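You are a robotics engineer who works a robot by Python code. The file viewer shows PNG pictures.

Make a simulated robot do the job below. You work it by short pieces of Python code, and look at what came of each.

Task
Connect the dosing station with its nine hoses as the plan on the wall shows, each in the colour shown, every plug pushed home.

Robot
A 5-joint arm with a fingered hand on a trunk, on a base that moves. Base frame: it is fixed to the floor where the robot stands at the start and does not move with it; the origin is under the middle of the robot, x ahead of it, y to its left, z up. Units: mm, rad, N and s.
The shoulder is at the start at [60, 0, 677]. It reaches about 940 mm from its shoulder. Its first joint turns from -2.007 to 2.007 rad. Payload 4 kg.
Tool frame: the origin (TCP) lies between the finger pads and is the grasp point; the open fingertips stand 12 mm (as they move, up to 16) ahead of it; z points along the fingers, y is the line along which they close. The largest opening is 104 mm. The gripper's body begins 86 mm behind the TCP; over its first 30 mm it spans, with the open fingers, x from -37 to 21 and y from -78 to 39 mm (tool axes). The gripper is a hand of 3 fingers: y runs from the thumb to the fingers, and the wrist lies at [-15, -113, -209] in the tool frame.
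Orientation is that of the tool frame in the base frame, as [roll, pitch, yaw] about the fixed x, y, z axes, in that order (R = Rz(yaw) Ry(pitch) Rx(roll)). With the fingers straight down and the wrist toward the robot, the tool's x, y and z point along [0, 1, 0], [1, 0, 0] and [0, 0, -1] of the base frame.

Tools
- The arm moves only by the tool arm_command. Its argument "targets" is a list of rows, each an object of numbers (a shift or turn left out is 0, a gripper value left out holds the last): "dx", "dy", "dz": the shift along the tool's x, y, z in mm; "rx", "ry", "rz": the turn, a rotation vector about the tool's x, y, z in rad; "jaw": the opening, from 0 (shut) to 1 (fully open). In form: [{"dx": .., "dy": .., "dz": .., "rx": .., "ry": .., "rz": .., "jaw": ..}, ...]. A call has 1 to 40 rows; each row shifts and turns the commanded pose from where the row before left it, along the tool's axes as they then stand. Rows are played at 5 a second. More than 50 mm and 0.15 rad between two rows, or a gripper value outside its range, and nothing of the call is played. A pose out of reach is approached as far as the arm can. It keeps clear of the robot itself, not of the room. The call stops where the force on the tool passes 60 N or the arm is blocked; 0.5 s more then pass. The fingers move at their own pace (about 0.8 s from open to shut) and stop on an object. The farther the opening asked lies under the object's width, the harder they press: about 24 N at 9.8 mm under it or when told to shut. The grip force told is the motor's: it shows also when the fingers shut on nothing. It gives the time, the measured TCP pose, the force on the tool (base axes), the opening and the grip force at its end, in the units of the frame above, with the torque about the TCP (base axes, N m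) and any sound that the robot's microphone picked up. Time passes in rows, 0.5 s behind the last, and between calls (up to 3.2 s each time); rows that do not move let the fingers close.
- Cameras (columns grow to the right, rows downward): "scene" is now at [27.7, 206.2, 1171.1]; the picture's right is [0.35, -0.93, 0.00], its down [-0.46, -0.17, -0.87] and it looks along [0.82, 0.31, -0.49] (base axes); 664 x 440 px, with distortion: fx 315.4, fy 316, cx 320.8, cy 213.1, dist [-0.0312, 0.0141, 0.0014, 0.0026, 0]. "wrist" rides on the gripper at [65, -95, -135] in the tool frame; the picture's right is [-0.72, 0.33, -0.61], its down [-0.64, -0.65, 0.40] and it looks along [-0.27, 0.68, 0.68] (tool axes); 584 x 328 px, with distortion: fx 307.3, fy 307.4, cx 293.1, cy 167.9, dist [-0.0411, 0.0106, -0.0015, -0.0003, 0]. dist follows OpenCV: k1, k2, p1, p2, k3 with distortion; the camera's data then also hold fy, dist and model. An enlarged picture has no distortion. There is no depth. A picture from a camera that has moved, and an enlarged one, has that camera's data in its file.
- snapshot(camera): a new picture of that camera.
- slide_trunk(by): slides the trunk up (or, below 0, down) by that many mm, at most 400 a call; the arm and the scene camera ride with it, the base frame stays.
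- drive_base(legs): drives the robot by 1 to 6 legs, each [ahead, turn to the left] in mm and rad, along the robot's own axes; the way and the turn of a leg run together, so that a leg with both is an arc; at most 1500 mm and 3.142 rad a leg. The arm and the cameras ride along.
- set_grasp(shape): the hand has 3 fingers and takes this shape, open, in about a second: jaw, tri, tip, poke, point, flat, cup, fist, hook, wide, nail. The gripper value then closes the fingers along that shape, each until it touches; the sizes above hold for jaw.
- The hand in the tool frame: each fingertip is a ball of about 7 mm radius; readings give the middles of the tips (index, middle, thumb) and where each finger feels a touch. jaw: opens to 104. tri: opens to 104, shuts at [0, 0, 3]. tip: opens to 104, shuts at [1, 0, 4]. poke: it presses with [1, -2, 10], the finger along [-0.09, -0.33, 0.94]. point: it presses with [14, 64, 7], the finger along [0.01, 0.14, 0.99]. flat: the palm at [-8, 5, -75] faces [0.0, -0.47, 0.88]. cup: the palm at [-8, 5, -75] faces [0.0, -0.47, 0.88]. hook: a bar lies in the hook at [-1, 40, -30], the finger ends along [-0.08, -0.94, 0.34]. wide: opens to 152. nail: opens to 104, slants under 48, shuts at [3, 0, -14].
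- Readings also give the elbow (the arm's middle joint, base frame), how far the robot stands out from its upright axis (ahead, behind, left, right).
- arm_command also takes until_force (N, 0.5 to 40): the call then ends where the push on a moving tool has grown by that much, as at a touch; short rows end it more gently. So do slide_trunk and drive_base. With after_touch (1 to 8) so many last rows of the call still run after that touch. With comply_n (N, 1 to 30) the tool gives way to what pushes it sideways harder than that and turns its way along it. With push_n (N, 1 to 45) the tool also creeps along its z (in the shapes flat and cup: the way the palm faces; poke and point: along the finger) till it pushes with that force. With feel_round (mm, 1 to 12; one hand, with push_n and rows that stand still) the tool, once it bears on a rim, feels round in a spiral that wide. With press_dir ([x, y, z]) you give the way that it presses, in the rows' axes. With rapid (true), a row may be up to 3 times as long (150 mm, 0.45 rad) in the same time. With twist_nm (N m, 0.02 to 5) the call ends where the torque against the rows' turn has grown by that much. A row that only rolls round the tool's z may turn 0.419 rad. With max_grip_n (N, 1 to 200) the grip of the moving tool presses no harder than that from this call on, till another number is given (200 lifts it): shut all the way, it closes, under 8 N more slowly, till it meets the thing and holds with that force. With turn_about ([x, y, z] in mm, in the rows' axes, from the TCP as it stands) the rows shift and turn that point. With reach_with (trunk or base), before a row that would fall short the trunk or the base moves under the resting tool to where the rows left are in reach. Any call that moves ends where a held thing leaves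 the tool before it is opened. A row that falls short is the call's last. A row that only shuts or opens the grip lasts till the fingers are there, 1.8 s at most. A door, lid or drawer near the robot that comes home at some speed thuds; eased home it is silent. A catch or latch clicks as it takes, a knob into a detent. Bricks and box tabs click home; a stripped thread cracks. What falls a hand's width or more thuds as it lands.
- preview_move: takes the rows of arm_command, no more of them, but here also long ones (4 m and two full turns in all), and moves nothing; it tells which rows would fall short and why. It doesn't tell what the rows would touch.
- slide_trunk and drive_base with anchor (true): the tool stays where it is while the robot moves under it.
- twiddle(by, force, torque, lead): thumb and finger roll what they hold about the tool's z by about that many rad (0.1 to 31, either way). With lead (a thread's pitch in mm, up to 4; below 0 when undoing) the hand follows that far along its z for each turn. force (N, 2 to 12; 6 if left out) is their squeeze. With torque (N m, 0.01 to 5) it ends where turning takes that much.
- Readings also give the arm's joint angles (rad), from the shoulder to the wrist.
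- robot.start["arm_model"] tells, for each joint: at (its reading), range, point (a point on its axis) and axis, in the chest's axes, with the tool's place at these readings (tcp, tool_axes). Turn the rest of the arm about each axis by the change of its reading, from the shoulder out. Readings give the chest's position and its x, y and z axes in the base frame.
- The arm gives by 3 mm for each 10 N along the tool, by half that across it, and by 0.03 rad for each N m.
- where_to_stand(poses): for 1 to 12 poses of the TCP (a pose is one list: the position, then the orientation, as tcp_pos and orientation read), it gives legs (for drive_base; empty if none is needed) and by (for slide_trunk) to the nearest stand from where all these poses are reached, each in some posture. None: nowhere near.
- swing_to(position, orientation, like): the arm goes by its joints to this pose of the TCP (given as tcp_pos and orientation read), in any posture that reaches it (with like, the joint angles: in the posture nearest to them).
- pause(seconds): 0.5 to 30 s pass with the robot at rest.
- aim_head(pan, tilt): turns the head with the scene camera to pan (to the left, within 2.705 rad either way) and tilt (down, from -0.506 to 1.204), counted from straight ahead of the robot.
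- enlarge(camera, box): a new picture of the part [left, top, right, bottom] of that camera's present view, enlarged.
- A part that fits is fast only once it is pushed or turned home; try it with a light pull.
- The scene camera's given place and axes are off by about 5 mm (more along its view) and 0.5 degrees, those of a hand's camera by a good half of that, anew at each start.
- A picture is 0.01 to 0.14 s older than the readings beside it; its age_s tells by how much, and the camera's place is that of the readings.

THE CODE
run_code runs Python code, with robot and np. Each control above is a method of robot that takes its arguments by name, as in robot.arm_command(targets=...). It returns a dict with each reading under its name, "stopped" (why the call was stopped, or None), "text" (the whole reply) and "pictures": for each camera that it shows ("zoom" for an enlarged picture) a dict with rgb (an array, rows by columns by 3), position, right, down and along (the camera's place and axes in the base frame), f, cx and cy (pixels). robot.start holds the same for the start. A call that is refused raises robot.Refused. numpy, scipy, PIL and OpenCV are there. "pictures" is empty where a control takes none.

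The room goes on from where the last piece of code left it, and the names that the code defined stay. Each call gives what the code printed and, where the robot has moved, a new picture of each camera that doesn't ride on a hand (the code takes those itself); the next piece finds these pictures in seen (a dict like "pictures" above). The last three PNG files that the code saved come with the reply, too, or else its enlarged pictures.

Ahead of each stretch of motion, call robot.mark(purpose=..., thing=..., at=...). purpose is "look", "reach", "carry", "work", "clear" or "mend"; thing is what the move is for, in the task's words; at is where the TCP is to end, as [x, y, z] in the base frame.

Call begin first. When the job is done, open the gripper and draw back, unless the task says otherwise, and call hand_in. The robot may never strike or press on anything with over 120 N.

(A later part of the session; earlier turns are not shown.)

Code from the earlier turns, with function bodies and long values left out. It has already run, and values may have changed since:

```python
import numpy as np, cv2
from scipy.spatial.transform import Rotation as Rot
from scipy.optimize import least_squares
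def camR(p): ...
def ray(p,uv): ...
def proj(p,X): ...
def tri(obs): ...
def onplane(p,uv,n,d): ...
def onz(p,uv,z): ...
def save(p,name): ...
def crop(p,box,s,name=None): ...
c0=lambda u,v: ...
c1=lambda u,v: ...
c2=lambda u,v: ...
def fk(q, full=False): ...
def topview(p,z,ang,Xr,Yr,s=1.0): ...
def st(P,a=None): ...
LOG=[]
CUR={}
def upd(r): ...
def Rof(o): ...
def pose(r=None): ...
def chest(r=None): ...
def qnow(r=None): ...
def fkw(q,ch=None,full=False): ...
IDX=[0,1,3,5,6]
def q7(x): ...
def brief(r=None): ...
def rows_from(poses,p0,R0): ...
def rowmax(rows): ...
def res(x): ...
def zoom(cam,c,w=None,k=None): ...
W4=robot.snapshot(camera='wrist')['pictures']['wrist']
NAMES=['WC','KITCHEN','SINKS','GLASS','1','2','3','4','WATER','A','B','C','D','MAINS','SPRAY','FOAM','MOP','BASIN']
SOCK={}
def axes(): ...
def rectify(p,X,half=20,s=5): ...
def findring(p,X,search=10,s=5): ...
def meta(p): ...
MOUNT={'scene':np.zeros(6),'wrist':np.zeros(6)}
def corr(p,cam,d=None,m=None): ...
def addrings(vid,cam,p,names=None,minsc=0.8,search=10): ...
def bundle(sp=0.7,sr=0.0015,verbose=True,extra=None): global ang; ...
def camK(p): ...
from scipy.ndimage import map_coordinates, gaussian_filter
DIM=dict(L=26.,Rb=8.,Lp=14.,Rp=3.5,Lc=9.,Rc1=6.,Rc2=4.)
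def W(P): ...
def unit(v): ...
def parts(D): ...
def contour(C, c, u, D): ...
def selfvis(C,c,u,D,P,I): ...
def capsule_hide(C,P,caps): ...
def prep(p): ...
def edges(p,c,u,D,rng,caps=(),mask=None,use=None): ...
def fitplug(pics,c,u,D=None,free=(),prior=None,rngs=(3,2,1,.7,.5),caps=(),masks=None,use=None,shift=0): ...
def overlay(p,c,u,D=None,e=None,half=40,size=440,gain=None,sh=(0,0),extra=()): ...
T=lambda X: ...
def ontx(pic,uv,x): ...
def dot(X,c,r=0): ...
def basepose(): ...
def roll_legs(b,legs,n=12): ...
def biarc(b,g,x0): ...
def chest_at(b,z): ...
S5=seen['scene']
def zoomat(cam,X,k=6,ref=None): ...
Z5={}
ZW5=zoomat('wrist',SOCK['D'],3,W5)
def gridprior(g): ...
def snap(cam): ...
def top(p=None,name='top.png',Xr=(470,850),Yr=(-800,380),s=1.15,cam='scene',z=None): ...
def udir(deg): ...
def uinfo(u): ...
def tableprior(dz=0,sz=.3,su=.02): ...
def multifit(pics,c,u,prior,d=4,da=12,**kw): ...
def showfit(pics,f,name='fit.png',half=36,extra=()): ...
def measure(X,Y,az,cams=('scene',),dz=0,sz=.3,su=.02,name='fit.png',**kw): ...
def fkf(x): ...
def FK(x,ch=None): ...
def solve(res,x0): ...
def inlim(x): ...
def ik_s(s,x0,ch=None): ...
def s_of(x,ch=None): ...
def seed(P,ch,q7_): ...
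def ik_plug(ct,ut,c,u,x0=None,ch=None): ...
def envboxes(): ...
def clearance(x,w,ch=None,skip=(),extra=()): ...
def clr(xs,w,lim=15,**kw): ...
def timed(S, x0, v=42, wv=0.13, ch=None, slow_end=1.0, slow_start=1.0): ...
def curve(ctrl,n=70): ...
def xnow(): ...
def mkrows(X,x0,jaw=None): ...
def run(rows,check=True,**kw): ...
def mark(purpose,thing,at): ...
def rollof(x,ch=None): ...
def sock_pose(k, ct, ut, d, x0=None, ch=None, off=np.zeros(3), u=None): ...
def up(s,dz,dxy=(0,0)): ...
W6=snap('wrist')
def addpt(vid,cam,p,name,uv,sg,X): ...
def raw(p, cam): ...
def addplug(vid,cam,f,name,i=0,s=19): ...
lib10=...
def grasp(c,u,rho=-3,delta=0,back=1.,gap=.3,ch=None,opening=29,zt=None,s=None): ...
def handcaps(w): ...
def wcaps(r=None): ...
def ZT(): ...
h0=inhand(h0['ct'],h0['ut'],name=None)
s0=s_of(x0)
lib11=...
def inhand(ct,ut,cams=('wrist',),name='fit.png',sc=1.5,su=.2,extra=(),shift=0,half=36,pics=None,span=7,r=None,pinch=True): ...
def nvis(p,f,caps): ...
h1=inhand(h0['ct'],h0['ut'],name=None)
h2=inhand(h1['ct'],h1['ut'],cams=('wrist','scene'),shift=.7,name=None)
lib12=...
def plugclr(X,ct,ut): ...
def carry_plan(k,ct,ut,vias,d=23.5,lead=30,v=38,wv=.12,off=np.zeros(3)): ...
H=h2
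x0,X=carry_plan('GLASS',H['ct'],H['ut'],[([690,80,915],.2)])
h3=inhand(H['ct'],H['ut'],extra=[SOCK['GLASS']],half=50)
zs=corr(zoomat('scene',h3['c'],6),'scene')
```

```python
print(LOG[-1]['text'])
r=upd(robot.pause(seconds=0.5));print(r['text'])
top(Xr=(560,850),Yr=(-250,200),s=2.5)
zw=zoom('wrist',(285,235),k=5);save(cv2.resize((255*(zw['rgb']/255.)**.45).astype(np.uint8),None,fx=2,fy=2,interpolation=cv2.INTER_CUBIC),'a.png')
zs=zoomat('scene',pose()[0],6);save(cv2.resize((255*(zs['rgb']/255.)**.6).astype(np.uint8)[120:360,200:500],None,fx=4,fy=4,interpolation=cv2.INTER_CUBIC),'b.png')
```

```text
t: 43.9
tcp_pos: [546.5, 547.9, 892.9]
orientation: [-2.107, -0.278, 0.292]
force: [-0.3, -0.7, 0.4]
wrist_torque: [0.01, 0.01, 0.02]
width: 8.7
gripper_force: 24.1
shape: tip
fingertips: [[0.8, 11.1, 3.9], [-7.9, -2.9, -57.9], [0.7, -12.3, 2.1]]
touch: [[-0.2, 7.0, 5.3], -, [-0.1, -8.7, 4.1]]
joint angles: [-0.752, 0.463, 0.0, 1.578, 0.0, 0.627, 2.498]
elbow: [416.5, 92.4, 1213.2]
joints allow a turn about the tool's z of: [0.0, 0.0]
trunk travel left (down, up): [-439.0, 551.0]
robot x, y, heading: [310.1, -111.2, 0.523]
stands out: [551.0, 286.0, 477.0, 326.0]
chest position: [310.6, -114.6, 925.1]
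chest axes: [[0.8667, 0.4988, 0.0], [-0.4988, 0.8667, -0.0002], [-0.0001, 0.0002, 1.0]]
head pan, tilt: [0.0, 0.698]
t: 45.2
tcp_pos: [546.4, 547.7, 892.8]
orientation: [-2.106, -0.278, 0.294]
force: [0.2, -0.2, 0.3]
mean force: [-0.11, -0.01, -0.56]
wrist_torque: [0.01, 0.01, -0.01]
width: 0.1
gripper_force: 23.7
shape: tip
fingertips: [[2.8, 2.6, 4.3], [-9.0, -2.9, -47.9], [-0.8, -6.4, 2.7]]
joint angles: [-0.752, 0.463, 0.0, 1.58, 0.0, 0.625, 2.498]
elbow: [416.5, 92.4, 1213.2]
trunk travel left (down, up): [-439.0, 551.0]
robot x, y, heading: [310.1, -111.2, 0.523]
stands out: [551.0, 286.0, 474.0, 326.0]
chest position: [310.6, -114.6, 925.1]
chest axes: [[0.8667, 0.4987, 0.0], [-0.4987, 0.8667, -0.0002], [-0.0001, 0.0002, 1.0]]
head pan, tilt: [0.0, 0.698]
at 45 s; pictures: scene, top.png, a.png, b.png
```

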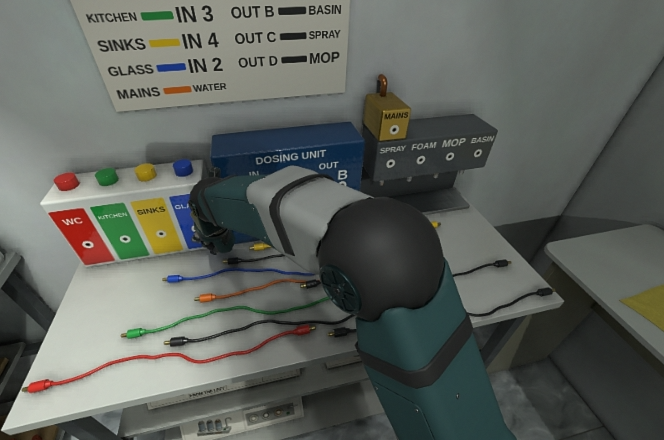

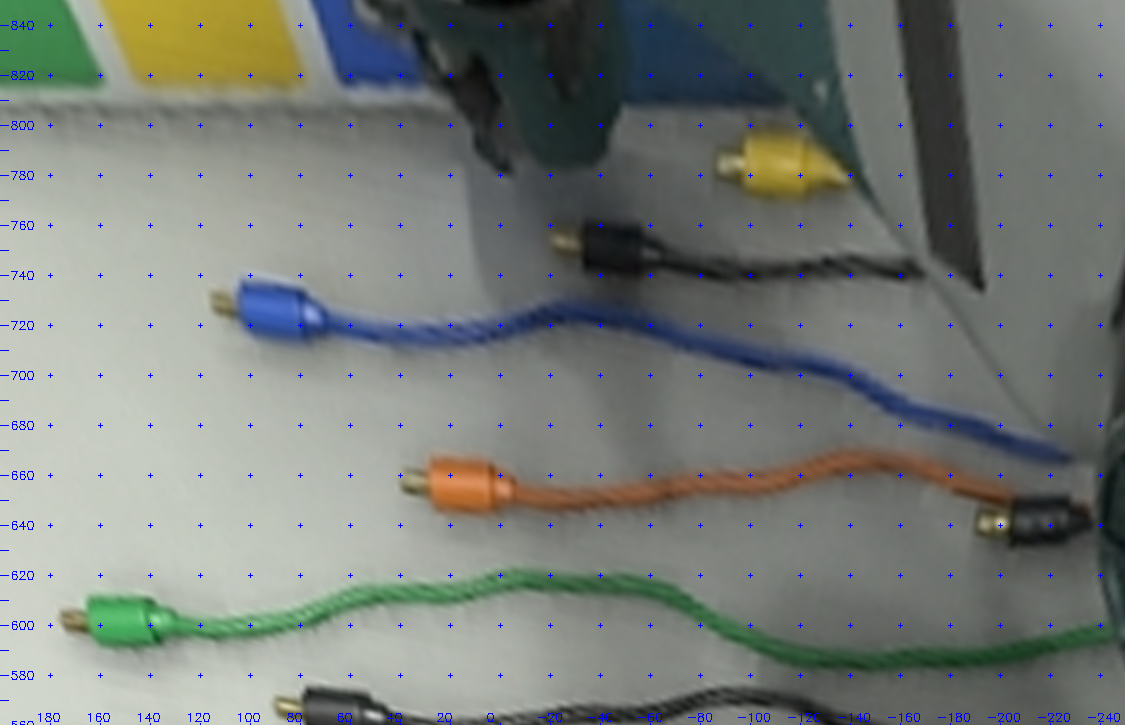

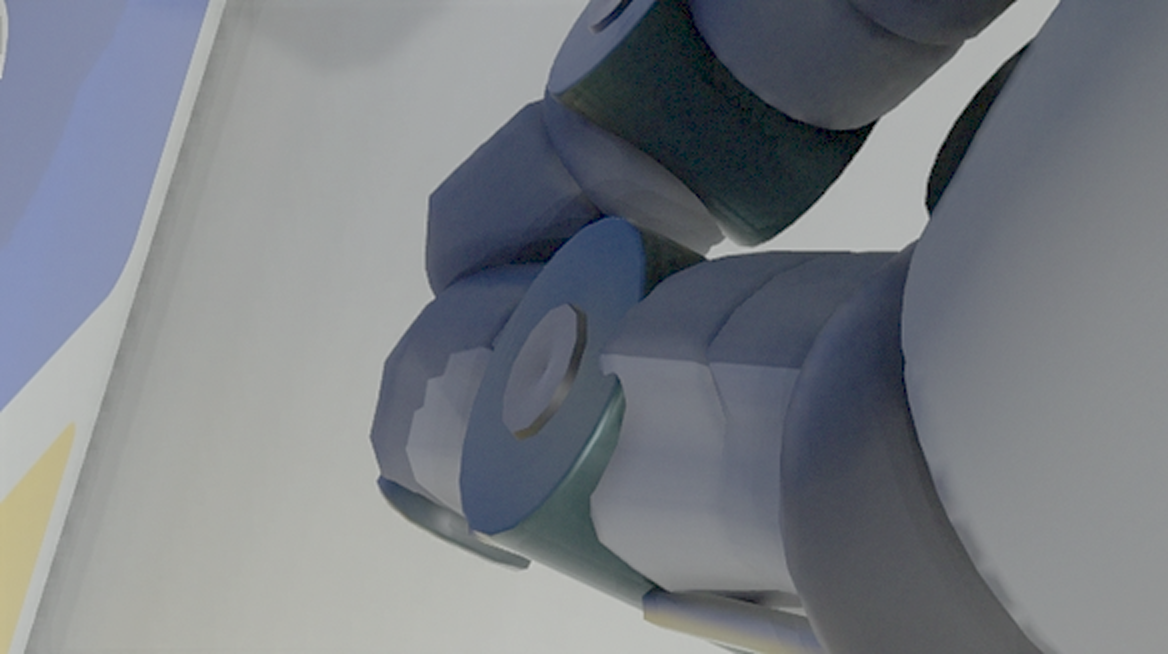

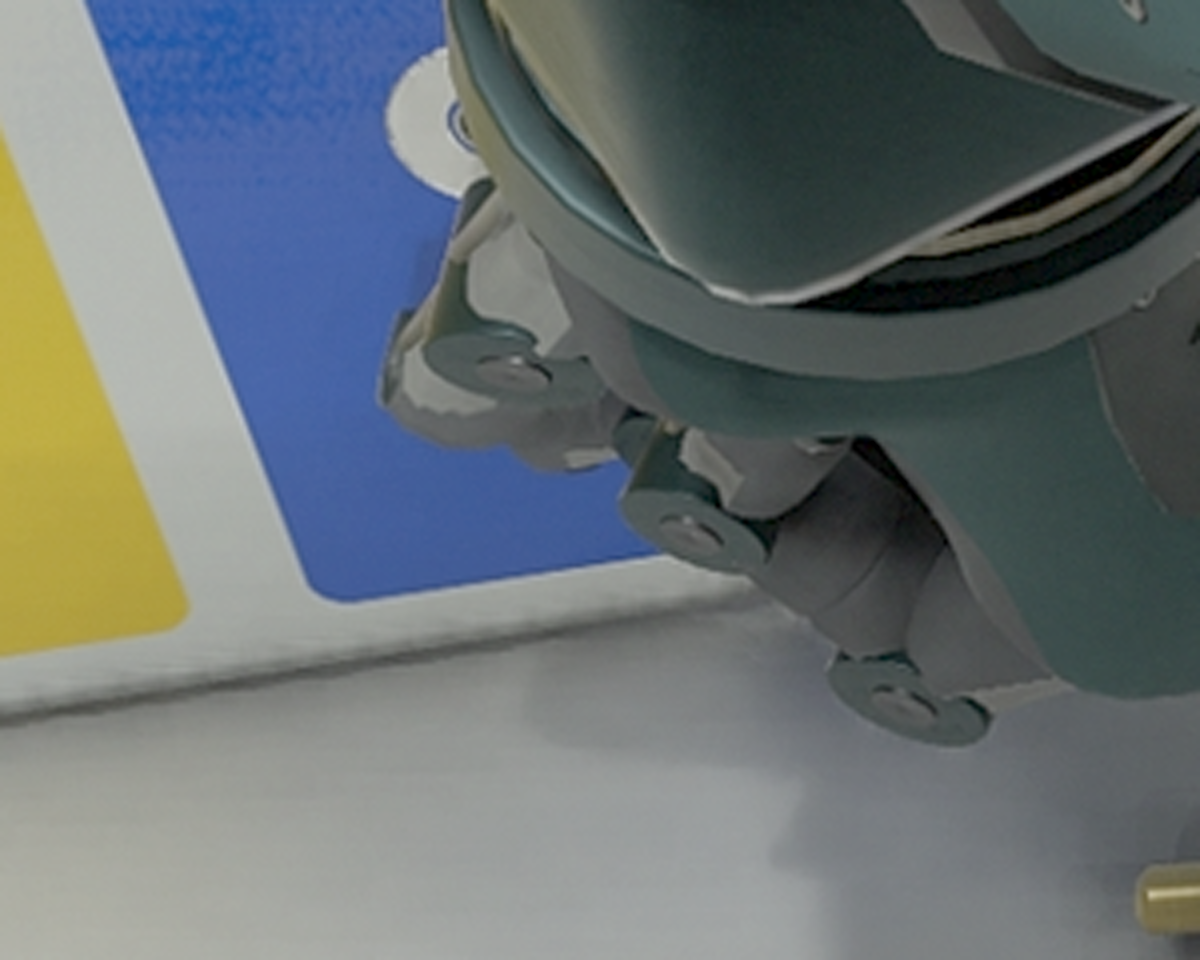

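```python
lib13='''
_p,_R=pose(LOG[1]) if False else (None,None)
CAMT=(np.array([64.985,-94.938,-135.107]),np.array([[-0.72,-0.642,-0.265],[0.328,-0.651,0.685],[-0.612,0.406,0.679]]))
def toolof(pw):
    # the tool pose that goes with a raw wrist picture
    R=camR(pw)@CAMT[1].T;return pw['position']-R@CAMT[0],R
'''
exec(lib13)
wr=snap('wrist');p,R=pose();print(R.T@(wr['position']-p),R.T@camR(wr))
p4,R4=pose(LOG[2]);CAMT=(R4.T@(W4['position']-p4),R4.T@camR(W4));print(LOG[2]['t'],CAMT)
for h in(h0,h1,h2):
    pp,RR=toolof(raw(h['pics'][0],'wrist'));print(RR.T@(h['c']-pp),RR.T@h['u'])
lib11=lib11.replace("r=r or CUR;p,R=pose(r);c=p+R@ct;u=R@ut\n    pics=pics or [corr(zoomat(cam,c+6*u,6 if cam=='scene' else 3),cam) for cam in cams]\n    caps=wcaps(r)",
"r=r or CUR;p,R=toolof(snap('wrist')) if pics is None else toolof(raw(pics[0],'wrist'));c=p+R@ct;u=R@ut\n    pics=pics or [corr(zoomat(cam,c+6*u,6 if cam=='scene' else 3),cam) for cam in cams]\n    p,R=toolof(raw(pics[0],'wrist'));c=p+R@ct;u=R@ut;caps=wcaps(r,p,R)").replace("f=best;f['pics']=pics;","f=best;f['pics']=pics;f['pose']=(p,R);")
lib10=lib10.replace("def wcaps(r=None):\n    r=r or CUR;p,R=pose(r);","def wcaps(r,p,R):\n    ").replace("low=min((p+R@(FI+yt))[2]-7.3,(p+R@(FT-yt))[2]-9.5)","low=min((p+R@(t+[sx*5.5,0,7.3]))[2] for t in(FI+yt,FT-yt) for sx in(1,-1))").replace("rho=-3","rho=0").replace("-100+1.0","-100+0.5")
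exec(lib10);exec(lib11)
fs=measure(725,90,83,dz=.3)
g=grasp(fs['c'],fs['u'],delta=9,gap=0,opening=26);print(g,clr(g['x'],26))
xs,e=sock_pose('GLASS',g['ct'],g['ut'],0);print(xs,e,rollof(xs),clr(xs,14,25))
```

```text
[  65.77   -94.197 -135.057] [[-0.72  -0.64  -0.268]
 [ 0.326 -0.652  0.684]
 [-0.613  0.405  0.678]]
13.3 (array([  64.985,  -94.938, -135.107]), array([[-0.72 , -0.642, -0.265],
       [ 0.328, -0.651,  0.685],
       [-0.612,  0.406,  0.679]]))
[ 0.194 -2.594  5.447] [ 0.858 -0.041  0.512]
[ 0.61  -3.369  4.387] [ 0.865 -0.026  0.501]
[ 0.265 -3.177  3.238] [ 0.862 -0.017  0.506]
plug [725.8  90.1 829.3] az 81.2 el -1.5 [111] [[0.0, 0.0]]
{'x': array([-0.831,  0.504,  1.765,  0.059,  0.777]), 's': np.float64(1.0), 'ut': array([0.847, 0.   , 0.532]), 'ct': array([ 0.888, -0.   ,  4.286]), 'beta': np.float64(32.1), 'h': [0.5, 0.4], 'ok': True} {'table': (-0.2, 'ttip', 0)}
[-0.739  0.506  1.511  0.618  2.497] 2.2737367544323206e-13 56.721777557370736 {'bottles': (4.0, 'ttip', 0), 'unit': (15.7, 'cam', 0)}
at 45 s; pictures: fit.png
```

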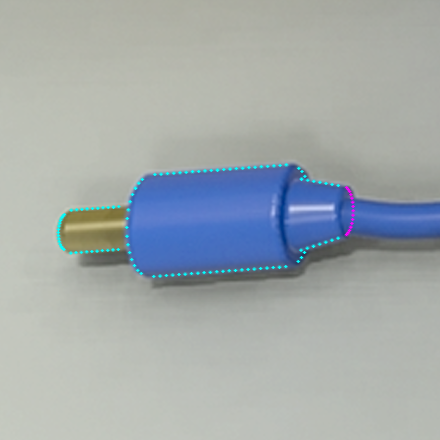

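```python
x0=xnow();s0=s_of(x0);sg=s_of(g['x'])
v1=up(s0,12,(-45,15));v1[3:]=s0[3:]+.25*(sg-s0)[3:]
X=timed(curve([s0,v1,up(sg,55,(-5,0)),up(sg,14)],90),x0,v=38,wv=.14);print(len(X),clr(X,26,20))
mark('mend','blue hose, left plug',sg[:3])
run(mkrows(X,x0,26));print(CUR['fingertips'])
def onTable(c,u,name='fit.png',dz=.3,sz=.7):
    pic=corr(zoomat('wrist',c+5*u,3),'wrist');p,R=toolof(raw(pic,'wrist'));caps=wcaps(CUR,p,R)
    f=multifit([pic],c,u,tableprior(dz,sz,.05),d=3,da=6,caps=caps);f['pics']=[pic];f['pose']=(p,R)
    print('plug by wrist',st(f['c']).round(1),uinfo(f['u']),f['inl'],'of',nvis(pic,f,caps),'shift',st(f['c']-c).round(1),'pose noise',st(p-pose()[0]).round(1));f['im']=showfit([pic],f,name);return f
fw=onTable(fs['c'],fs['u'])
```

```text
18 {'table': (13.8, 'ttip', 17)}
t 49.2 stop None tcp [468.2, 560.4, 847.7] st [725.   87.5 847.7] ori [3.14, -0.535, 2.328] F [-0.3, 0.2, 0.3] M [0.02, -0.01, 0.01] w 25.3 gf 0.1 q [-0.831  0.483  1.752  0.093  0.778] chest [310.6, -114.6, 925.1]
[[0.4, 19.8, 4.0], [-9.3, -3.3, -47.4], [0.2, -21.9, 2.7]]
plug by wrist [725.9  90.4 829.3] az 81.5 el -1.9 [75] of 75 shift [ 0.1  0.3 -0. ] pose noise [ 1.5 -0.3  0. ]
at 49 s; pictures: scene, fit.png
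```

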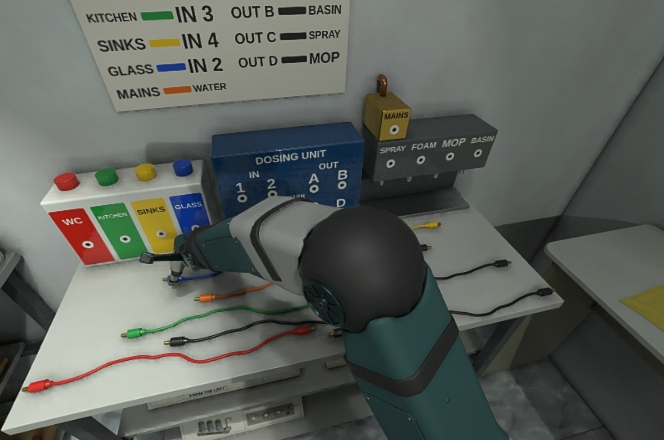

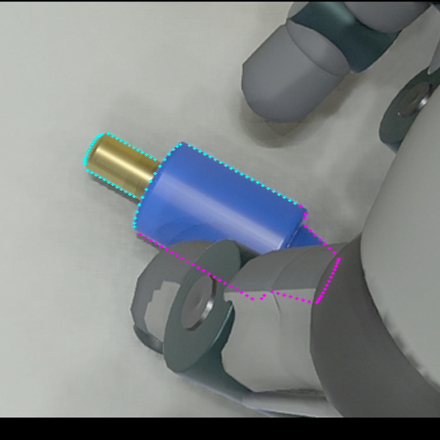

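```python
def xfrom(p,R):
    ch=chest()
    def res(x):
        a,B=FK(x,ch);return np.r_[(a-p)/.1,Rot.from_matrix(R.T@B).as_rotvec()/.002]
    return solve(res,qnow()[IDX])[0]
def tips(r=None):
    r=r or CUR;print('   tips',r['fingertips'][0],r['fingertips'][2],'mid',r['fingertips'][1])
g=grasp(fw['c'],fw['u'],delta=9,gap=0,opening=26);sg=s_of(g['x'])
x0=xfrom(*fw['pose']);X=timed(curve([s_of(x0),up(sg,-2)],20),x0,v=5)
r=run(mkrows(X,x0),until_force=3);tips()
p,R=pose();print('tip z',[(p+R@t)[2].round(1) for t in CUR['fingertips']],st(p-sg[:3]))
dn=[float(v) for v in R.T@[0,0,-1]]
r=run([dict(),dict(jaw=0.0),dict()],check=False,push_n=3,press_dir=dn,max_grip_n=8);tips();print(r['text'].split('\n')[-1])
h0=inhand(g['ct']+[0,-2,0],g['ut'],name=None)
x0=xnow();s0=s_of(x0)
X=timed(curve([s0,up(s0,30)],20),x0,v=10)
mark('carry','blue hose, left plug',up(s0,30)[:3])
r=run(mkrows(X,x0));tips()
h1=inhand(h0['ct'],h0['ut'],name=None)
upd(robot.pause(seconds=4));brief();tips();print(CUR.get('touch'))
h2=inhand(h1['ct'],h1['ut'],name=None)
save(np.hstack([h0['im'],h1['im'],h2['im']]),'fit.png')
```

```text
t 51.3 stop stopped in row 8: the force on the tool changed by as much as was asked; the commanded pose now lies on the row's line, as far along as the tool got tcp [468.4, 561.5, 834.0] st [725.9  88.2 834. ] ori [-3.14, -0.534, 2.33] F [0.4, -0.1, 0.2] M [-0.04, 0.01, 0.03] w 25.6 gf 0.0 q [-0.831  0.508  1.759  0.065  0.778] chest [310.6, -114.7, 925.1]
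  > touch: [-, -, [-6.0, -22.0, 11.7]]
   tips [0.4, 19.8, 4.0] [0.2, -21.9, 2.7] mid [-9.3, -3.3, -47.4]
tip z [np.float64(830.7), np.float64(870.1), np.float64(831.8)] [-0.068  0.695  1.476]
t 53.0 stop None tcp [467.9, 561.7, 832.3] st [725.7  88.6 832.3] ori [-3.138, -0.534, 2.329] F [-0.3, -0.6, 3.1] M [-0.02, 0.05, -0.01] w 10.0 gf 7.7 q [-0.833  0.508  1.759  0.065  0.778] chest [310.5, -114.8, 925.1]
  > mean force: [-0.28, -0.44, 2.56]
  > touch: [[1.0, 6.7, 3.9], -, [-0.6, -12.1, 4.7]]
   tips [1.1, 10.6, 3.8] [1.4, -15.1, 3.1] mid [-9.3, -3.3, -53.3]
head pan, tilt: [0.0, 0.698]
in hand [ 0.97 -2.87  4.1 ] [0.851 0.091 0.517] beta 31.3 yaw 5.2 tip [22.41 -0.57 17.14] [72] 1.0 [[0.0, 0.0]] az 84.9 el -0.9
t 54.8 stop None tcp [468.6, 561.5, 862.6] st [726.   88.  862.6] ori [-3.14, -0.534, 2.33] F [0.2, -0.2, -0.2] M [-0.05, 0.02, 0.0] w 11.9 gf 3.7 q [-0.831  0.463  1.735  0.133  0.777] chest [310.6, -114.7, 925.1]
  > touch: [[1.1, 7.1, 4.2], -, [0.2, -9.3, 3.0]]
   tips [0.8, 11.6, 4.5] [1.4, -15.1, 3.1] mid [-9.0, -2.3, -55.2]
in hand [ 0.58 -2.12  4.27] [0.877 0.099 0.471] beta 28.2 yaw 5.7 tip [22.68  0.37 16.13] [75] 0.99 [[0.0, 0.0]] az 84.4 el 2.2
t 59.0 stop None tcp [468.6, 561.6, 862.2] st [726.1  88.1 862.2] ori [-3.14, -0.534, 2.33] F [0.3, -0.1, -0.1] M [-0.01, 0.02, -0.04] w 11.9 gf 3.7 q [-0.831  0.463  1.735  0.131  0.777] chest [310.6, -114.6, 925.1]
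   tips [0.8, 11.6, 4.5] [1.4, -15.1, 3.1] mid [-9.0, -2.3, -55.2]
[[1.5, 7.2, 4.3], None, [0.3, -9.3, 3.8]]
in hand [ 0.42 -1.8   4.72] [0.879 0.095 0.467] beta 28.0 yaw 5.5 tip [22.58  0.61 16.48] [71] 0.99 [[0.0, 0.0]] az 84.6 el 2.4
at 59 s; pictures: scene, fit.png
```

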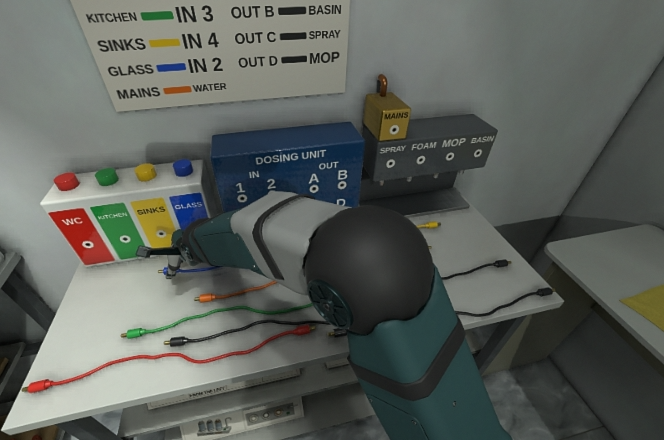

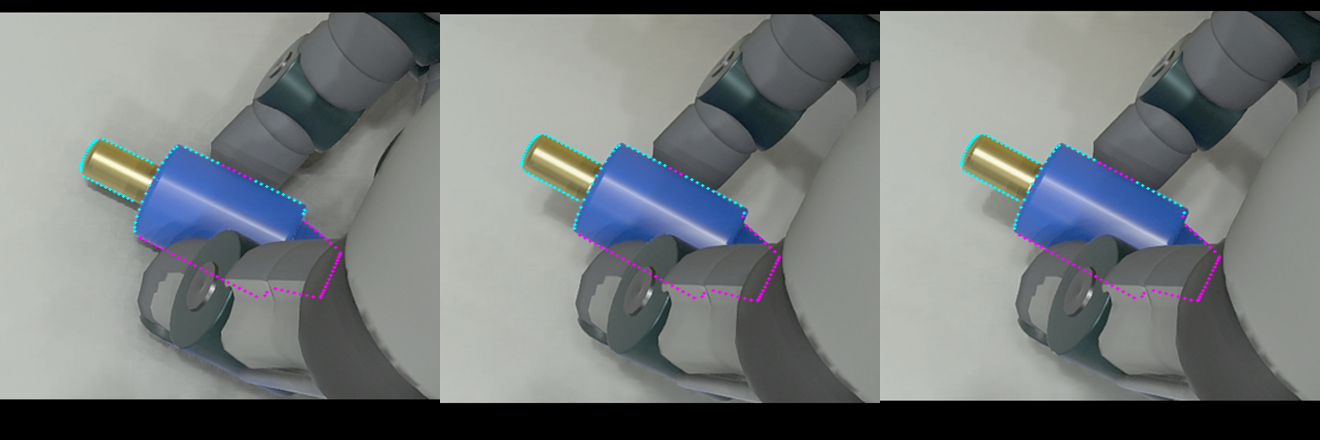

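```python
H=h2
x0,X=carry_plan('GLASS',H['ct'],H['ut'],[([720,80,910],.2)],v=30,wv=.11)
n1=len(X)//2
mark('carry','blue hose, left plug to GLASS',FK(X[-1])[0])
r=run(mkrows(X[:n1],x0,0),max_grip_n=14);tips()
h3=inhand(H['ct'],H['ut'],name=None)
crop(snap('wrist'),[0,0,584,328],2,'a.png')
zs=corr(zoomat('scene',h3['c'],3),'scene');save(np.hstack([h3['im'],overlay(zs,h3['c'],h3['u'],half=140,size=440)]),'b.png')
```

```text
rows 20 lim True path {} pin gap 10.3 home {'bottles': (4.0, 'tip', 0), 'unit': (13.3, 'cam', 0)} roll 54.0 q [-0.728  0.508  1.511  0.612  2.355]
t 61.3 stop None tcp [491.5, 543.3, 902.1] st [730.2  59.1 902.1] ori [-2.455, -0.664, 1.251] F [0.0, -0.5, 0.6] M [-0.02, 0.02, 0.03] w 10.6 gf 5.9 q [-0.791  0.37   1.74   0.367  1.62 ] chest [310.6, -114.6, 925.1]
  > touch: [[1.6, 6.9, 4.3], -, [0.7, -8.8, 2.9]]
   tips [0.8, 11.6, 4.5] [1.4, -15.1, 3.1] mid [-8.7, -1.9, -58.9]
in hand [ 0.55 -1.95  4.6 ] [0.88  0.078 0.468] beta 28.0 yaw 4.5 tip [22.74  0.01 16.38] [73] 0.97 [[0.0, 0.0]] az 42.5 el 12.5
at 62 s; pictures: scene, a.png, b.png
```

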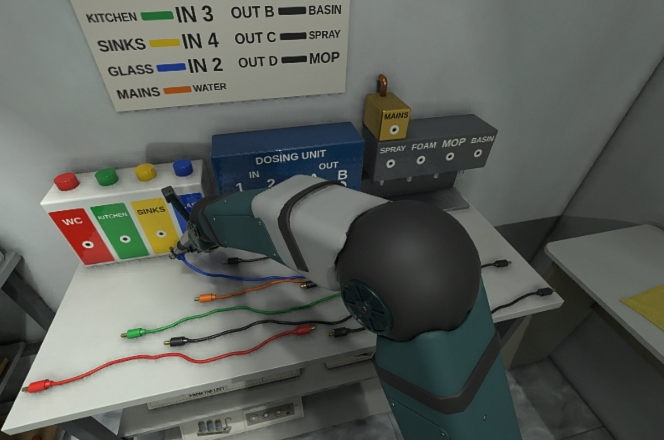

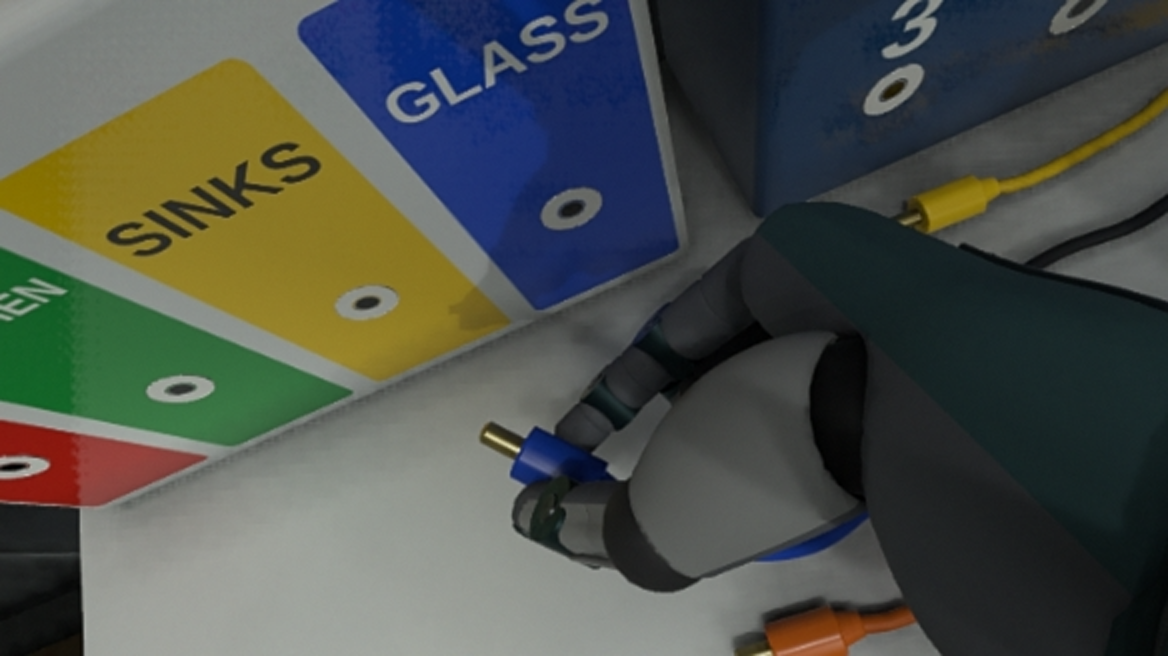

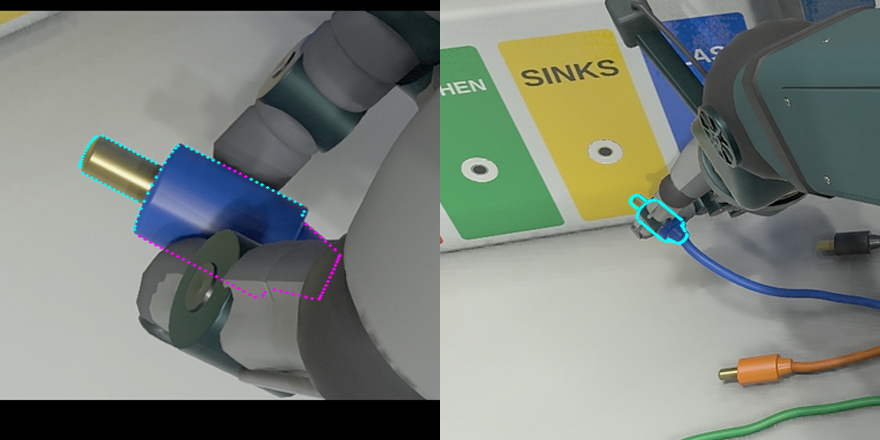

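```python
W7=snap('wrist');print(addrings('w7','wrist',W7,search=6))
for k in ['GLASS','KITCHEN','3']: print(addrings('w7','wrist',zoomat('wrist',SOCK[k],3,W7),search=6))
VD=bundle(verbose=False,extra=gridprior);print(MOUNT['wrist']*[1,1,1,1e3,1e3,1e3],MOUNT['scene']*[1,1,1,1e3,1e3,1e3],st(SOCK['WATER']),VD['w7'])
h3=inhand(h3['ct'],h3['ut'],name=None)
H=h3
x0,X=carry_plan('GLASS',H['ct'],H['ut'],[],v=25,wv=.11,lead=15)
r=run(mkrows(X,x0));tips()
h4=inhand(H['ct'],H['ut'],extra=[SOCK['GLASS']],half=45)
zs=corr(zoomat('scene',h4['c'],4),'scene');save(np.hstack([h4['im'],overlay(zs,h4['c'],h4['u'],half=100,size=440,extra=[SOCK['GLASS']])]),'fit.png')
```

```text
['KITCHEN', 'SINKS', 'GLASS', '3']
['GLASS']
['KITCHEN']
['3']
[-0.184 -2.07  -0.666 -2.109 -1.754 -2.836] [ 0.888  2.085 -7.066  3.909 -0.421 -5.616] [ 811.929 -210.356  920.802] [ 0.15   0.138 -0.523 -0.     0.    -0.001]
in hand [ 0.68 -1.34  4.13] [0.881 0.079 0.466] beta 27.9 yaw 4.5 tip [22.89  0.64 15.88] [72] 0.97 [[0.0, 0.0]] az 42.4 el 12.6
rows 12 lim True path {} pin gap 10.3 home {'bottles': (4.3, 'tip', 0), 'unit': (11.5, 'cam', 0)} roll 53.0 q [-0.73   0.514  1.493  0.637  2.365]
t 64.4 stop None tcp [546.4, 549.5, 896.3] st [774.5  25.4 896.3] ori [-2.12, -0.336, 0.394] F [-0.7, 0.2, 0.4] M [0.01, -0.03, 0.0] w 10.4 gf 6.0 q [-0.745  0.457  1.587  0.599  2.384] chest [310.7, -114.5, 925.1]
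  > touch: [[-0.2, 7.2, 3.7], -, [0.5, -8.9, 4.4]]
   tips [0.8, 11.6, 4.5] [0.1, -15.2, 3.2] mid [-8.7, -1.9, -58.9]
in hand [ 1.16 -0.92  3.88] [ 0.795 -0.059  0.604] beta 37.3 yaw -3.4 tip [21.18 -2.42 19.11] [72] 0.99 [[0.0, 0.0]] az 12.3 el 0.6
at 69 s; pictures: scene, fit.png
```

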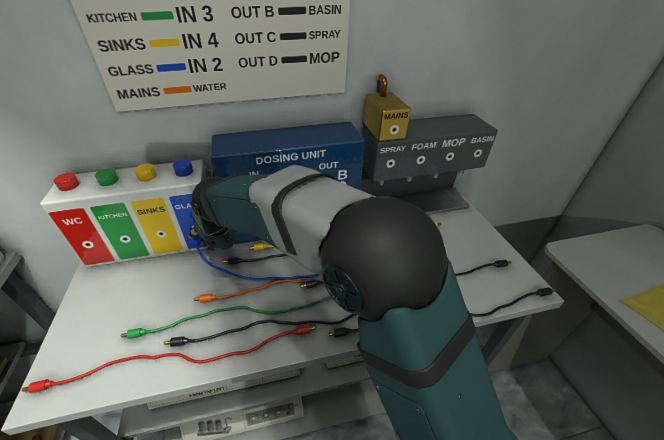

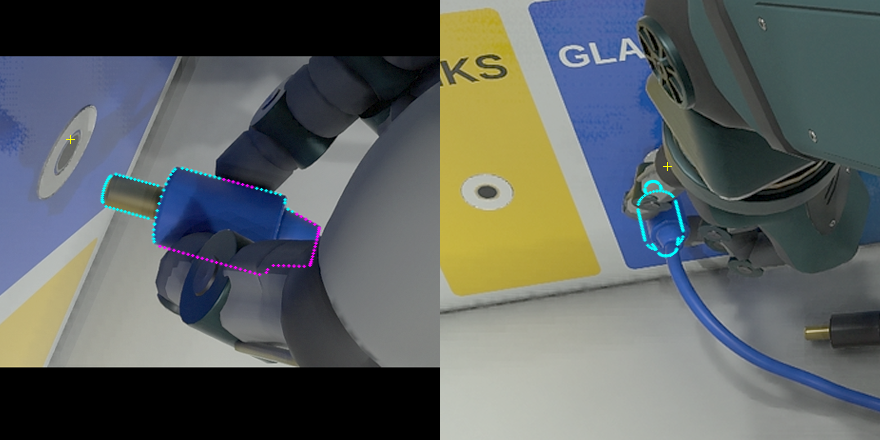

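```python
h5=inhand(h4['ct'],h4['ut'],extra=[SOCK['GLASS']],half=45)
r=upd(robot.pause(seconds=0.5));brief();tips();print(CUR.get('touch'))
h6=inhand(h5['ct'],h5['ut'],extra=[SOCK['GLASS']],half=45)
save(np.hstack([h4['im'],h5['im'],h6['im']]),'fit.png')
```

```text
in hand [ 1.34 -1.41  4.85] [ 0.76  -0.075  0.646] beta 40.3 yaw -4.3 tip [20.49 -3.29 21.12] [75] 1.0 [[0.0, 0.0]] az 15.3 el -0.5
t 75.7 stop None tcp [546.4, 549.3, 896.4] st [774.4  25.3 896.4] ori [-2.117, -0.337, 0.389] F [-0.3, -0.8, -0.4] M [0.03, 0.01, 0.03] w 11.8 gf 5.9 q [-0.745  0.456  1.587  0.597  2.384] chest [310.6, -114.6, 925.1]
   tips [0.8, 11.6, 4.5] [0.1, -15.2, 3.2] mid [-7.6, -2.0, -58.5]
[[-0.2, 7.0, 3.4], None, [1.5, -8.8, 2.4]]
in hand [ 1.34 -1.51  5.52] [ 0.763 -0.069  0.643] beta 40.1 yaw -3.9 tip [20.57 -3.24 21.72] [74] 1.0 [[0.0, 0.0]] az 14.9 el -0.7
at 77 s; pictures: scene, fit.png
```

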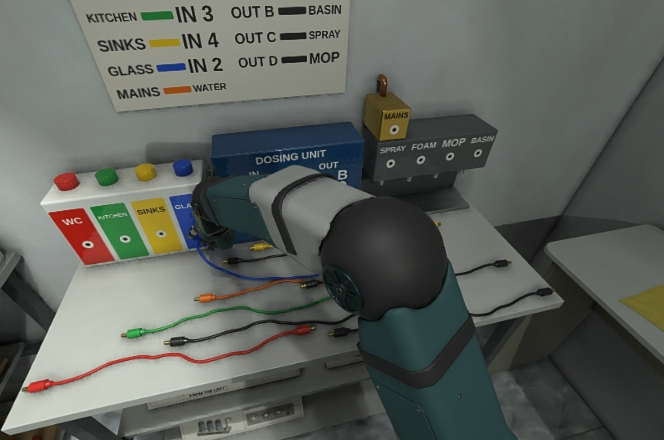

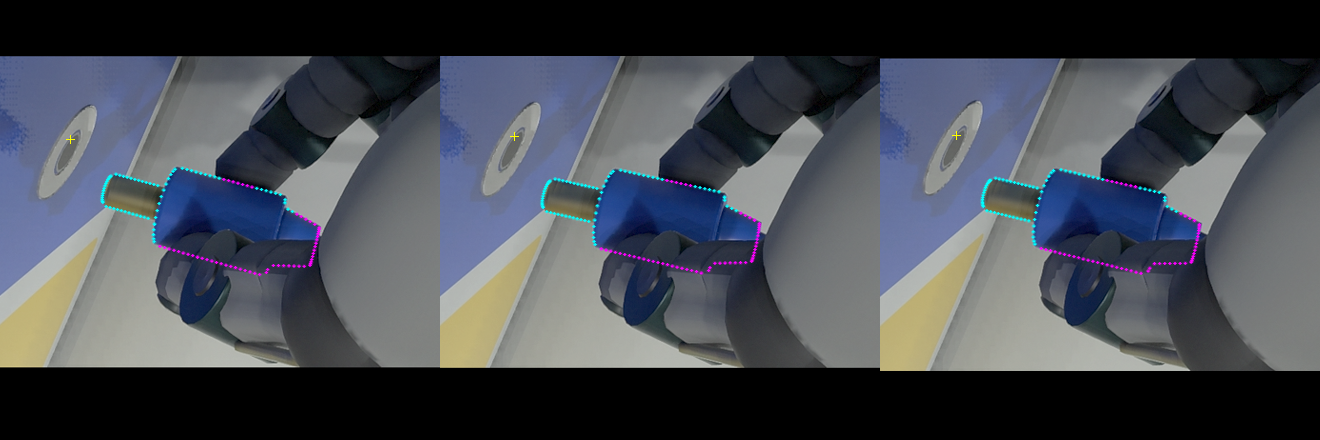

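```python
def ringoff(p,names,search=6):
    o={}
    for k in names:
        f=findring(p,SOCK[k],search)
        if f and f[1]>.6: o[k]=(st(f[2]-SOCK[k])[1:].round(2).tolist(),round(f[1],2))
    return o
ss=snap('scene')
print(ringoff(corr(zoomat('scene',SOCK['KITCHEN'],4,ss),'scene'),NAMES[:4]),ringoff(corr(zoomat('scene',SOCK['FOAM'],4,ss),'scene'),NAMES[13:]))
print(meta(ss),meta(S5))
for h in (h4,h5,h6): print(ringoff(h['pics'][0],['GLASS']),st(h['pose'][0]))
ww=snap('wrist');print(ringoff(corr(ww,'wrist'),NAMES))
save(np.hstack([rectify(h6['pics'][0],SOCK['GLASS'],20,10)[0],rectify(corr(W7,'wrist'),SOCK['GLASS'],20,10)[0]]),'a.png')
```

```text
{'WC': ([-0.74, 0.78], 0.97), 'KITCHEN': ([-0.62, 0.75], 0.98), 'SINKS': ([-0.52, 0.69], 0.99)} {'MAINS': ([0.17, 0.23], 0.97), 'SPRAY': ([0.19, 0.26], 0.96), 'FOAM': ([0.3, 0.26], 0.95), 'MOP': ([0.42, 0.21], 0.95), 'BASIN': ([0.51, 0.2], 0.95)}
{'position': array([ 247.7,   48.9, 1403. ]), 'right': array([ 0.498, -0.867,  0.   ]), 'down': array([-0.558, -0.321, -0.766]), 'along': array([ 0.664,  0.381, -0.643]), 'f': 315.4, 'cx': 320.8, 'cy': 213.1, 'fy': 316.0, 'dist': array([-0.031,  0.014,  0.001,  0.003,  0.   ]), 'model': 'radial', 'age_s': 0.016} {'position': array([ 247.8,   48.7, 1403.1]), 'right': array([ 0.498, -0.867,  0.   ]), 'down': array([-0.558, -0.321, -0.766]), 'along': array([ 0.664,  0.382, -0.643]), 'f': 315.4, 'cx': 320.8, 'cy': 213.1, 'fy': 316.0, 'dist': array([-0.031,  0.014,  0.001,  0.003,  0.   ]), 'model': 'radial', 'age_s': 0.016}
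{'GLASS': ([3.51, -1.91], 0.92)} [773.832  27.601 895.637]
{'GLASS': ([3.51, -1.87], 0.92)} [773.828  27.608 895.639]
{'GLASS': ([3.5, -1.93], 0.91)} [773.835  27.602 895.637]
{'GLASS': ([3.64, -1.78], 0.89)}
at 83 s; pictures: a.png
```

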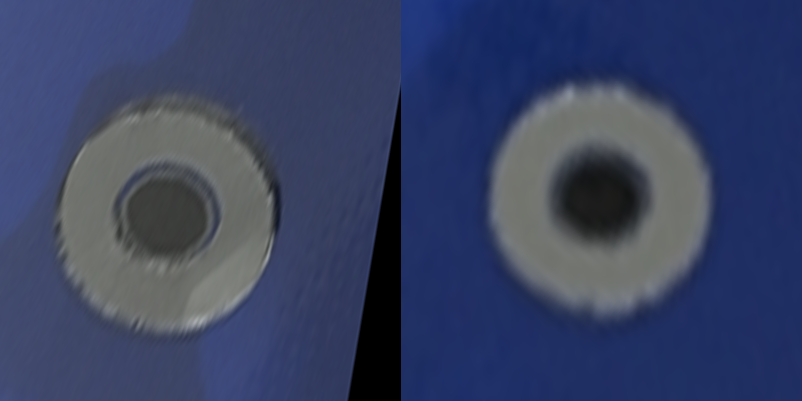

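```python
r=run([dict(jaw=0.0)],check=False,max_grip_n=13);tips();print(r['text'].split('head pan')[-1])
h7=inhand(h6['ct'],h6['ut'],extra=[SOCK['GLASS']],half=45)
```

```text
t 86.4 stop None tcp [546.4, 549.3, 896.4] st [774.4  25.3 896.4] ori [-2.117, -0.337, 0.389] F [-1.4, 0.5, 0.8] M [-0.04, 0.0, -0.05] w 11.7 gf 6.1 q [-0.745  0.456  1.587  0.597  2.384] chest [310.6, -114.6, 925.1]
  > mean force: [-0.04, -0.21, -0.51]
  > touch: [[0.4, 6.6, 3.4], -, [0.5, -10.0, 3.4]]
   tips [0.8, 11.6, 4.5] [0.1, -15.2, 3.2] mid [-7.6, -2.0, -58.5]
, tilt: [0.0, 0.698]
in hand [ 1.32 -1.61  6.5 ] [ 0.754 -0.097  0.65 ] beta 40.8 yaw -5.6 tip [20.31 -4.04 22.89] [74] 1.01 [[0.0, 0.0]] az 16.4 el 0.2
at 88 s; pictures: scene, fit.png
```

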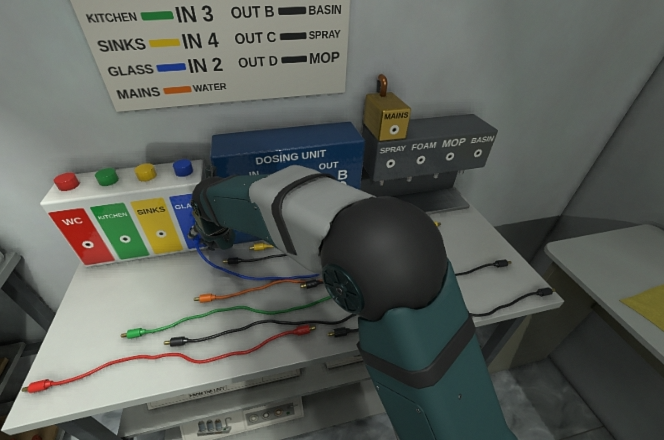

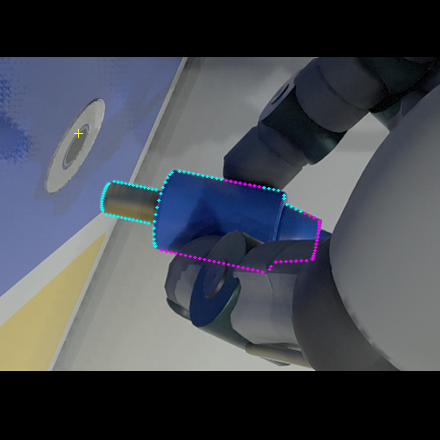

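```python
lib14='''
RINGR=[11.0,3.95]
def fitring(p,X,freeR=False,sx=1.2,caps=(),fixdist=False):
    # ring's centre from its outer edge; distance from its size and the face's place
    n,l,z=axes();th=np.linspace(0,2*np.pi,90,endpoint=False);D=np.cos(th)[:,None]*l+np.sin(th)[:,None]*z
    X0=np.array(X,float);f=findring(p,X0,6);X=f[2] if f and f[1]>.55 else X0.copy();r=RINGR[0]
    im=gaussian_filter(np.asarray(p['rgb'],np.float32).min(2),.6);H,Wd=im.shape
    for rng in(1.5,.8,.6):
        P=X+r*D;uv=proj(p,P);t=proj(p,P+.1*np.cross(n,D))-uv;t/=np.linalg.norm(t,axis=1)[:,None];nn=np.c_[-t[:,1],t[:,0]]
        nn*=np.sign(((proj(p,P+.1*D)-uv)*nn).sum(1))[:,None];ppm=p['f']/((X-p['position'])@p['along'])
        loc=np.abs(((proj(p,P+D)-uv)*nn).sum(1));w=max(2.5,rng*ppm);o=np.arange(-w-1.5,w+1.51,.25);Q=uv[:,None]+o[None,:,None]*nn[:,None]
        pr=map_coordinates(im,[Q[...,1],Q[...,0]],order=1,mode='nearest');g=pr[:,:-6]-pr[:,6:];oo=(o[6:]+o[:-6])/2
        g=g*(oo[None]>-3*loc[:,None]);j=g.argmax(1);best=g.max(1);ok=(best>.3*np.median(best))&(best>2)&(j>0)&(j<len(oo)-1)&(uv[:,0]>3)&(uv[:,0]<Wd-4)&(uv[:,1]>3)&(uv[:,1]<H-4)
        if len(caps): ok&=~capsule_hide(p['position'],P,caps)
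        off=np.array([(lambda s_,o_:(np.maximum(s_-.5*s_.max(),0)*o_).sum()/max(np.maximum(s_-.5*s_.max(),0).sum(),1e-9))(g[i,max(0,a-6):a+7],oo[max(0,a-6):a+7]) for i,a in enumerate(j)])
        tg=uv+off[:,None]*nn
        def res(x):
            e=(((proj(p,X+x[:3]+(r+(x[3] if freeR else 0))*D)-tg)*nn).sum(1)/max(.5,.08*ppm))[ok]
            return np.r_[.5*np.sign(e)*np.sqrt(np.log1p(e*e)),(X+x[:3]-X0)@n/(.01 if freeR else sx),x[3]*(1e-3 if freeR else 1)]
        s=least_squares(res,np.zeros(4));X=X+s.x[:3];r=r+(s.x[3] if freeR else 0)
    e=((proj(p,X+r*D)-tg)*nn).sum(1)
    return dict(X=X,r=r,n=int((ok&(np.abs(e)<1)).sum()),pts=X+r*D,ok=ok)
'''
exec(lib14)
for nm,p,ks in [('s5b',corr(Z5['b'],'scene',VD['s5']),NAMES[:4]),('s5d',corr(Z5['d'],'scene',VD['s5']),['1','4','A','D']),('w5',corr(ZW5,'wrist',VD['w5']),['C','D']),('w7',corr(W7,'wrist',VD['w7']),['GLASS','SINKS','3']),('w6',corr(W6,'wrist',VD['w6']),['SINKS','KITCHEN'])]:
    print(nm,[(round(f['r'],2),f['n']) for f in [fitring(p,SOCK[k],True) for k in ks]])
for h in(h4,h5,h6,h7):
    a=fitring(h['pics'][0],SOCK['GLASS'],True);b=fitring(h['pics'][0],SOCK['GLASS'],sx=5);print(round(a['r'],3),st(a['X']-SOCK['GLASS']),st(b['X']-SOCK['GLASS']),b['n'])
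def fixedview(h,size=440):
    p,R=h['pose'];return overlay(h['pics'][0],p+R@[2,-2,4],R@h['ut'],dict(DIM,L=.1,Rb=.1,Lp=.1,Rp=.05,Lc=.1,Rc1=.05,Rc2=.05),half=32,size=size,gain=.5)
save(np.hstack([fixedview(h) for h in(h3,h4,h7)]),'a.png')
```

```text
s5b [(np.float64(11.1), 90), (np.float64(11.02), 90), (np.float64(10.9), 90), (np.float64(11.04), 90)]
s5d [(np.float64(11.05), 90), (np.float64(11.08), 90), (np.float64(11.09), 90), (np.float64(11.09), 90)]
w5 [(np.float64(11.1), 81), (np.float64(11.11), 90)]
w7 [(np.float64(11.09), 90), (np.float64(11.03), 90), (np.float64(11.12), 90)]
w6 [(np.float64(10.88), 90), (np.float64(11.01), 90)]
11.054 [ 0.     3.58  -2.027] [-0.251  3.207 -1.176] 78
10.97 [-0.     3.469 -2.04 ] [ 0.133  3.666 -2.488] 80
10.952 [-0.     3.46  -2.076] [ 0.214  3.779 -2.8  ] 82
10.977 [ 0.     3.485 -2.123] [ 0.102  3.636 -2.466] 82
at 88 s; pictures: a.png
```

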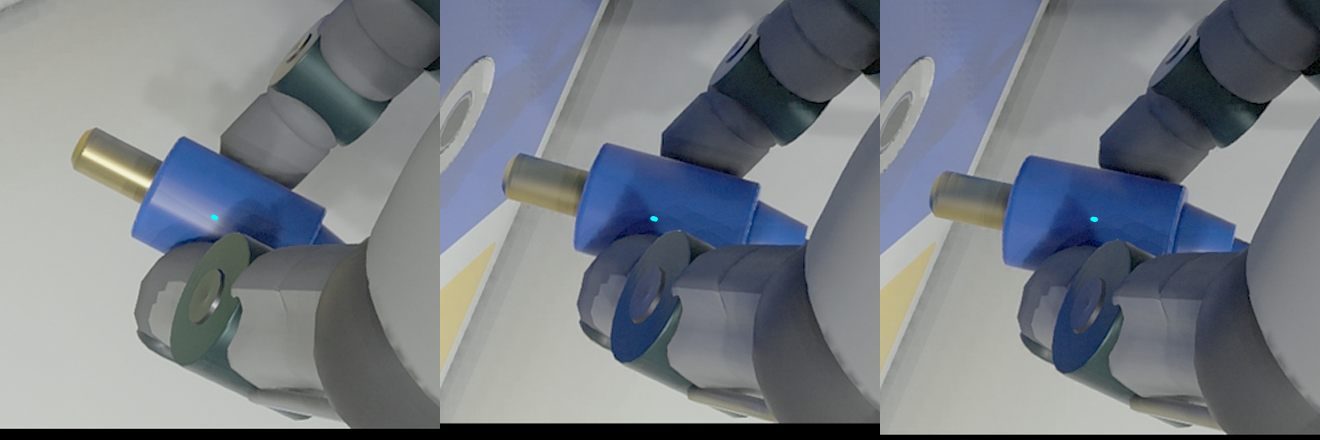

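```python
def quick(H,X,k=3,name=None):
    # one wrist picture: plug in hand and ring
    p,R=pose();cam=dict(W4,position=p+R@CAMT[0]);Rc=R@CAMT[1];cam.update(right=Rc[:,0],down=Rc[:,1],along=Rc[:,2])
    z=corr(zoom('wrist',proj(corr(cam,'wrist'),X)+.5,k=k),'wrist')
    return inhand(H['ct'],H['ut'],pics=[z],name=name,half=40)
def tipof(h): return h['c']+25.2*h['u']
p,R=pose()
h8=quick(h7,p+R@(h7['ct']+14*h7['ut']))
rg=fitring(h8['pics'][0],SOCK['GLASS']+W([0,3.5,-2]),sx=.7);print('ring',st(rg['X']-SOCK['GLASS']),'tip-ring',st(tipof(h8)-rg['X']))
x0=xfrom(*h8['pose']);u=h8['u']
xa,e=ik_plug(h8['ct'],h8['ut'],rg['X']-u*(25.2+4),u,x0);xb,e=ik_plug(h8['ct'],h8['ut'],rg['X']-u*(25.2-6),u,xa)
X=np.vstack([timed(curve([s_of(x0),s_of(xa),s_of(xa)*.3+s_of(xb)*.7,s_of(xb)],30),x0,v=3)])
mark('work','blue plug into GLASS',FK(xb)[0])
r=run(mkrows(X,x0),check=False,until_force=2.5);tips()
p,R=pose();h9=quick(h8,p+R@(h8['ct']+14*h8['ut']))
rg2=fitring(h9['pics'][0],rg['X'],sx=.7);print('tip-ring',st(tipof(h9)-rg2['X']),'moved',st(h9['pose'][0]-h8['pose'][0]),'of',st(FK(xb)[0]-FK(x0)[0]))
save(np.hstack([h8['im'],h9['im'],fixedview(h9)]),'fit.png')
```

```text
in hand [ 1.83 -1.5   7.42] [ 0.743 -0.065  0.666] beta 41.8 yaw -3.7 tip [20.57 -3.14 24.19] [71] 1.0 [[0.0, 0.0]] az 16.2 el -1.9
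ring [ 0.223  3.807 -2.836] tip-ring [-9.207  6.949  0.03 ]
t 94.5 stop stopped in row 10: the force on the tool changed by as much as was asked; the commanded pose now lies on the row's line, as far along as the tool got tcp [558.3, 552.1, 896.7] st [784.9  19.2 896.7] ori [-2.123, -0.34, 0.392] F [-1.6, -1.1, -0.5] M [0.0, -0.02, 0.04] w 12.3 gf 8.0 q [-0.728  0.475  1.553  0.614  2.367] chest [310.6, -114.7, 925.1]
  > touch: [[-0.3, 7.0, 4.0], -, [0.0, -9.8, 4.0]]
   tips [0.7, 10.6, 3.8] [0.5, -13.5, 4.0] mid [-7.6, -2.0, -58.5]
in hand [ 0.4  -2.02  7.02] [ 0.695 -0.065  0.716] beta 45.8 yaw -3.7 tip [17.92 -3.66 25.07] [63] 0.97 [[0.0, 0.0]] az 19.2 el -4.2
tip-ring [-0.013  2.012  1.661] moved [11.958 -8.328  1.792] of [14.963 -5.258 -0.174]
at 95 s; pictures: scene, fit.png
```

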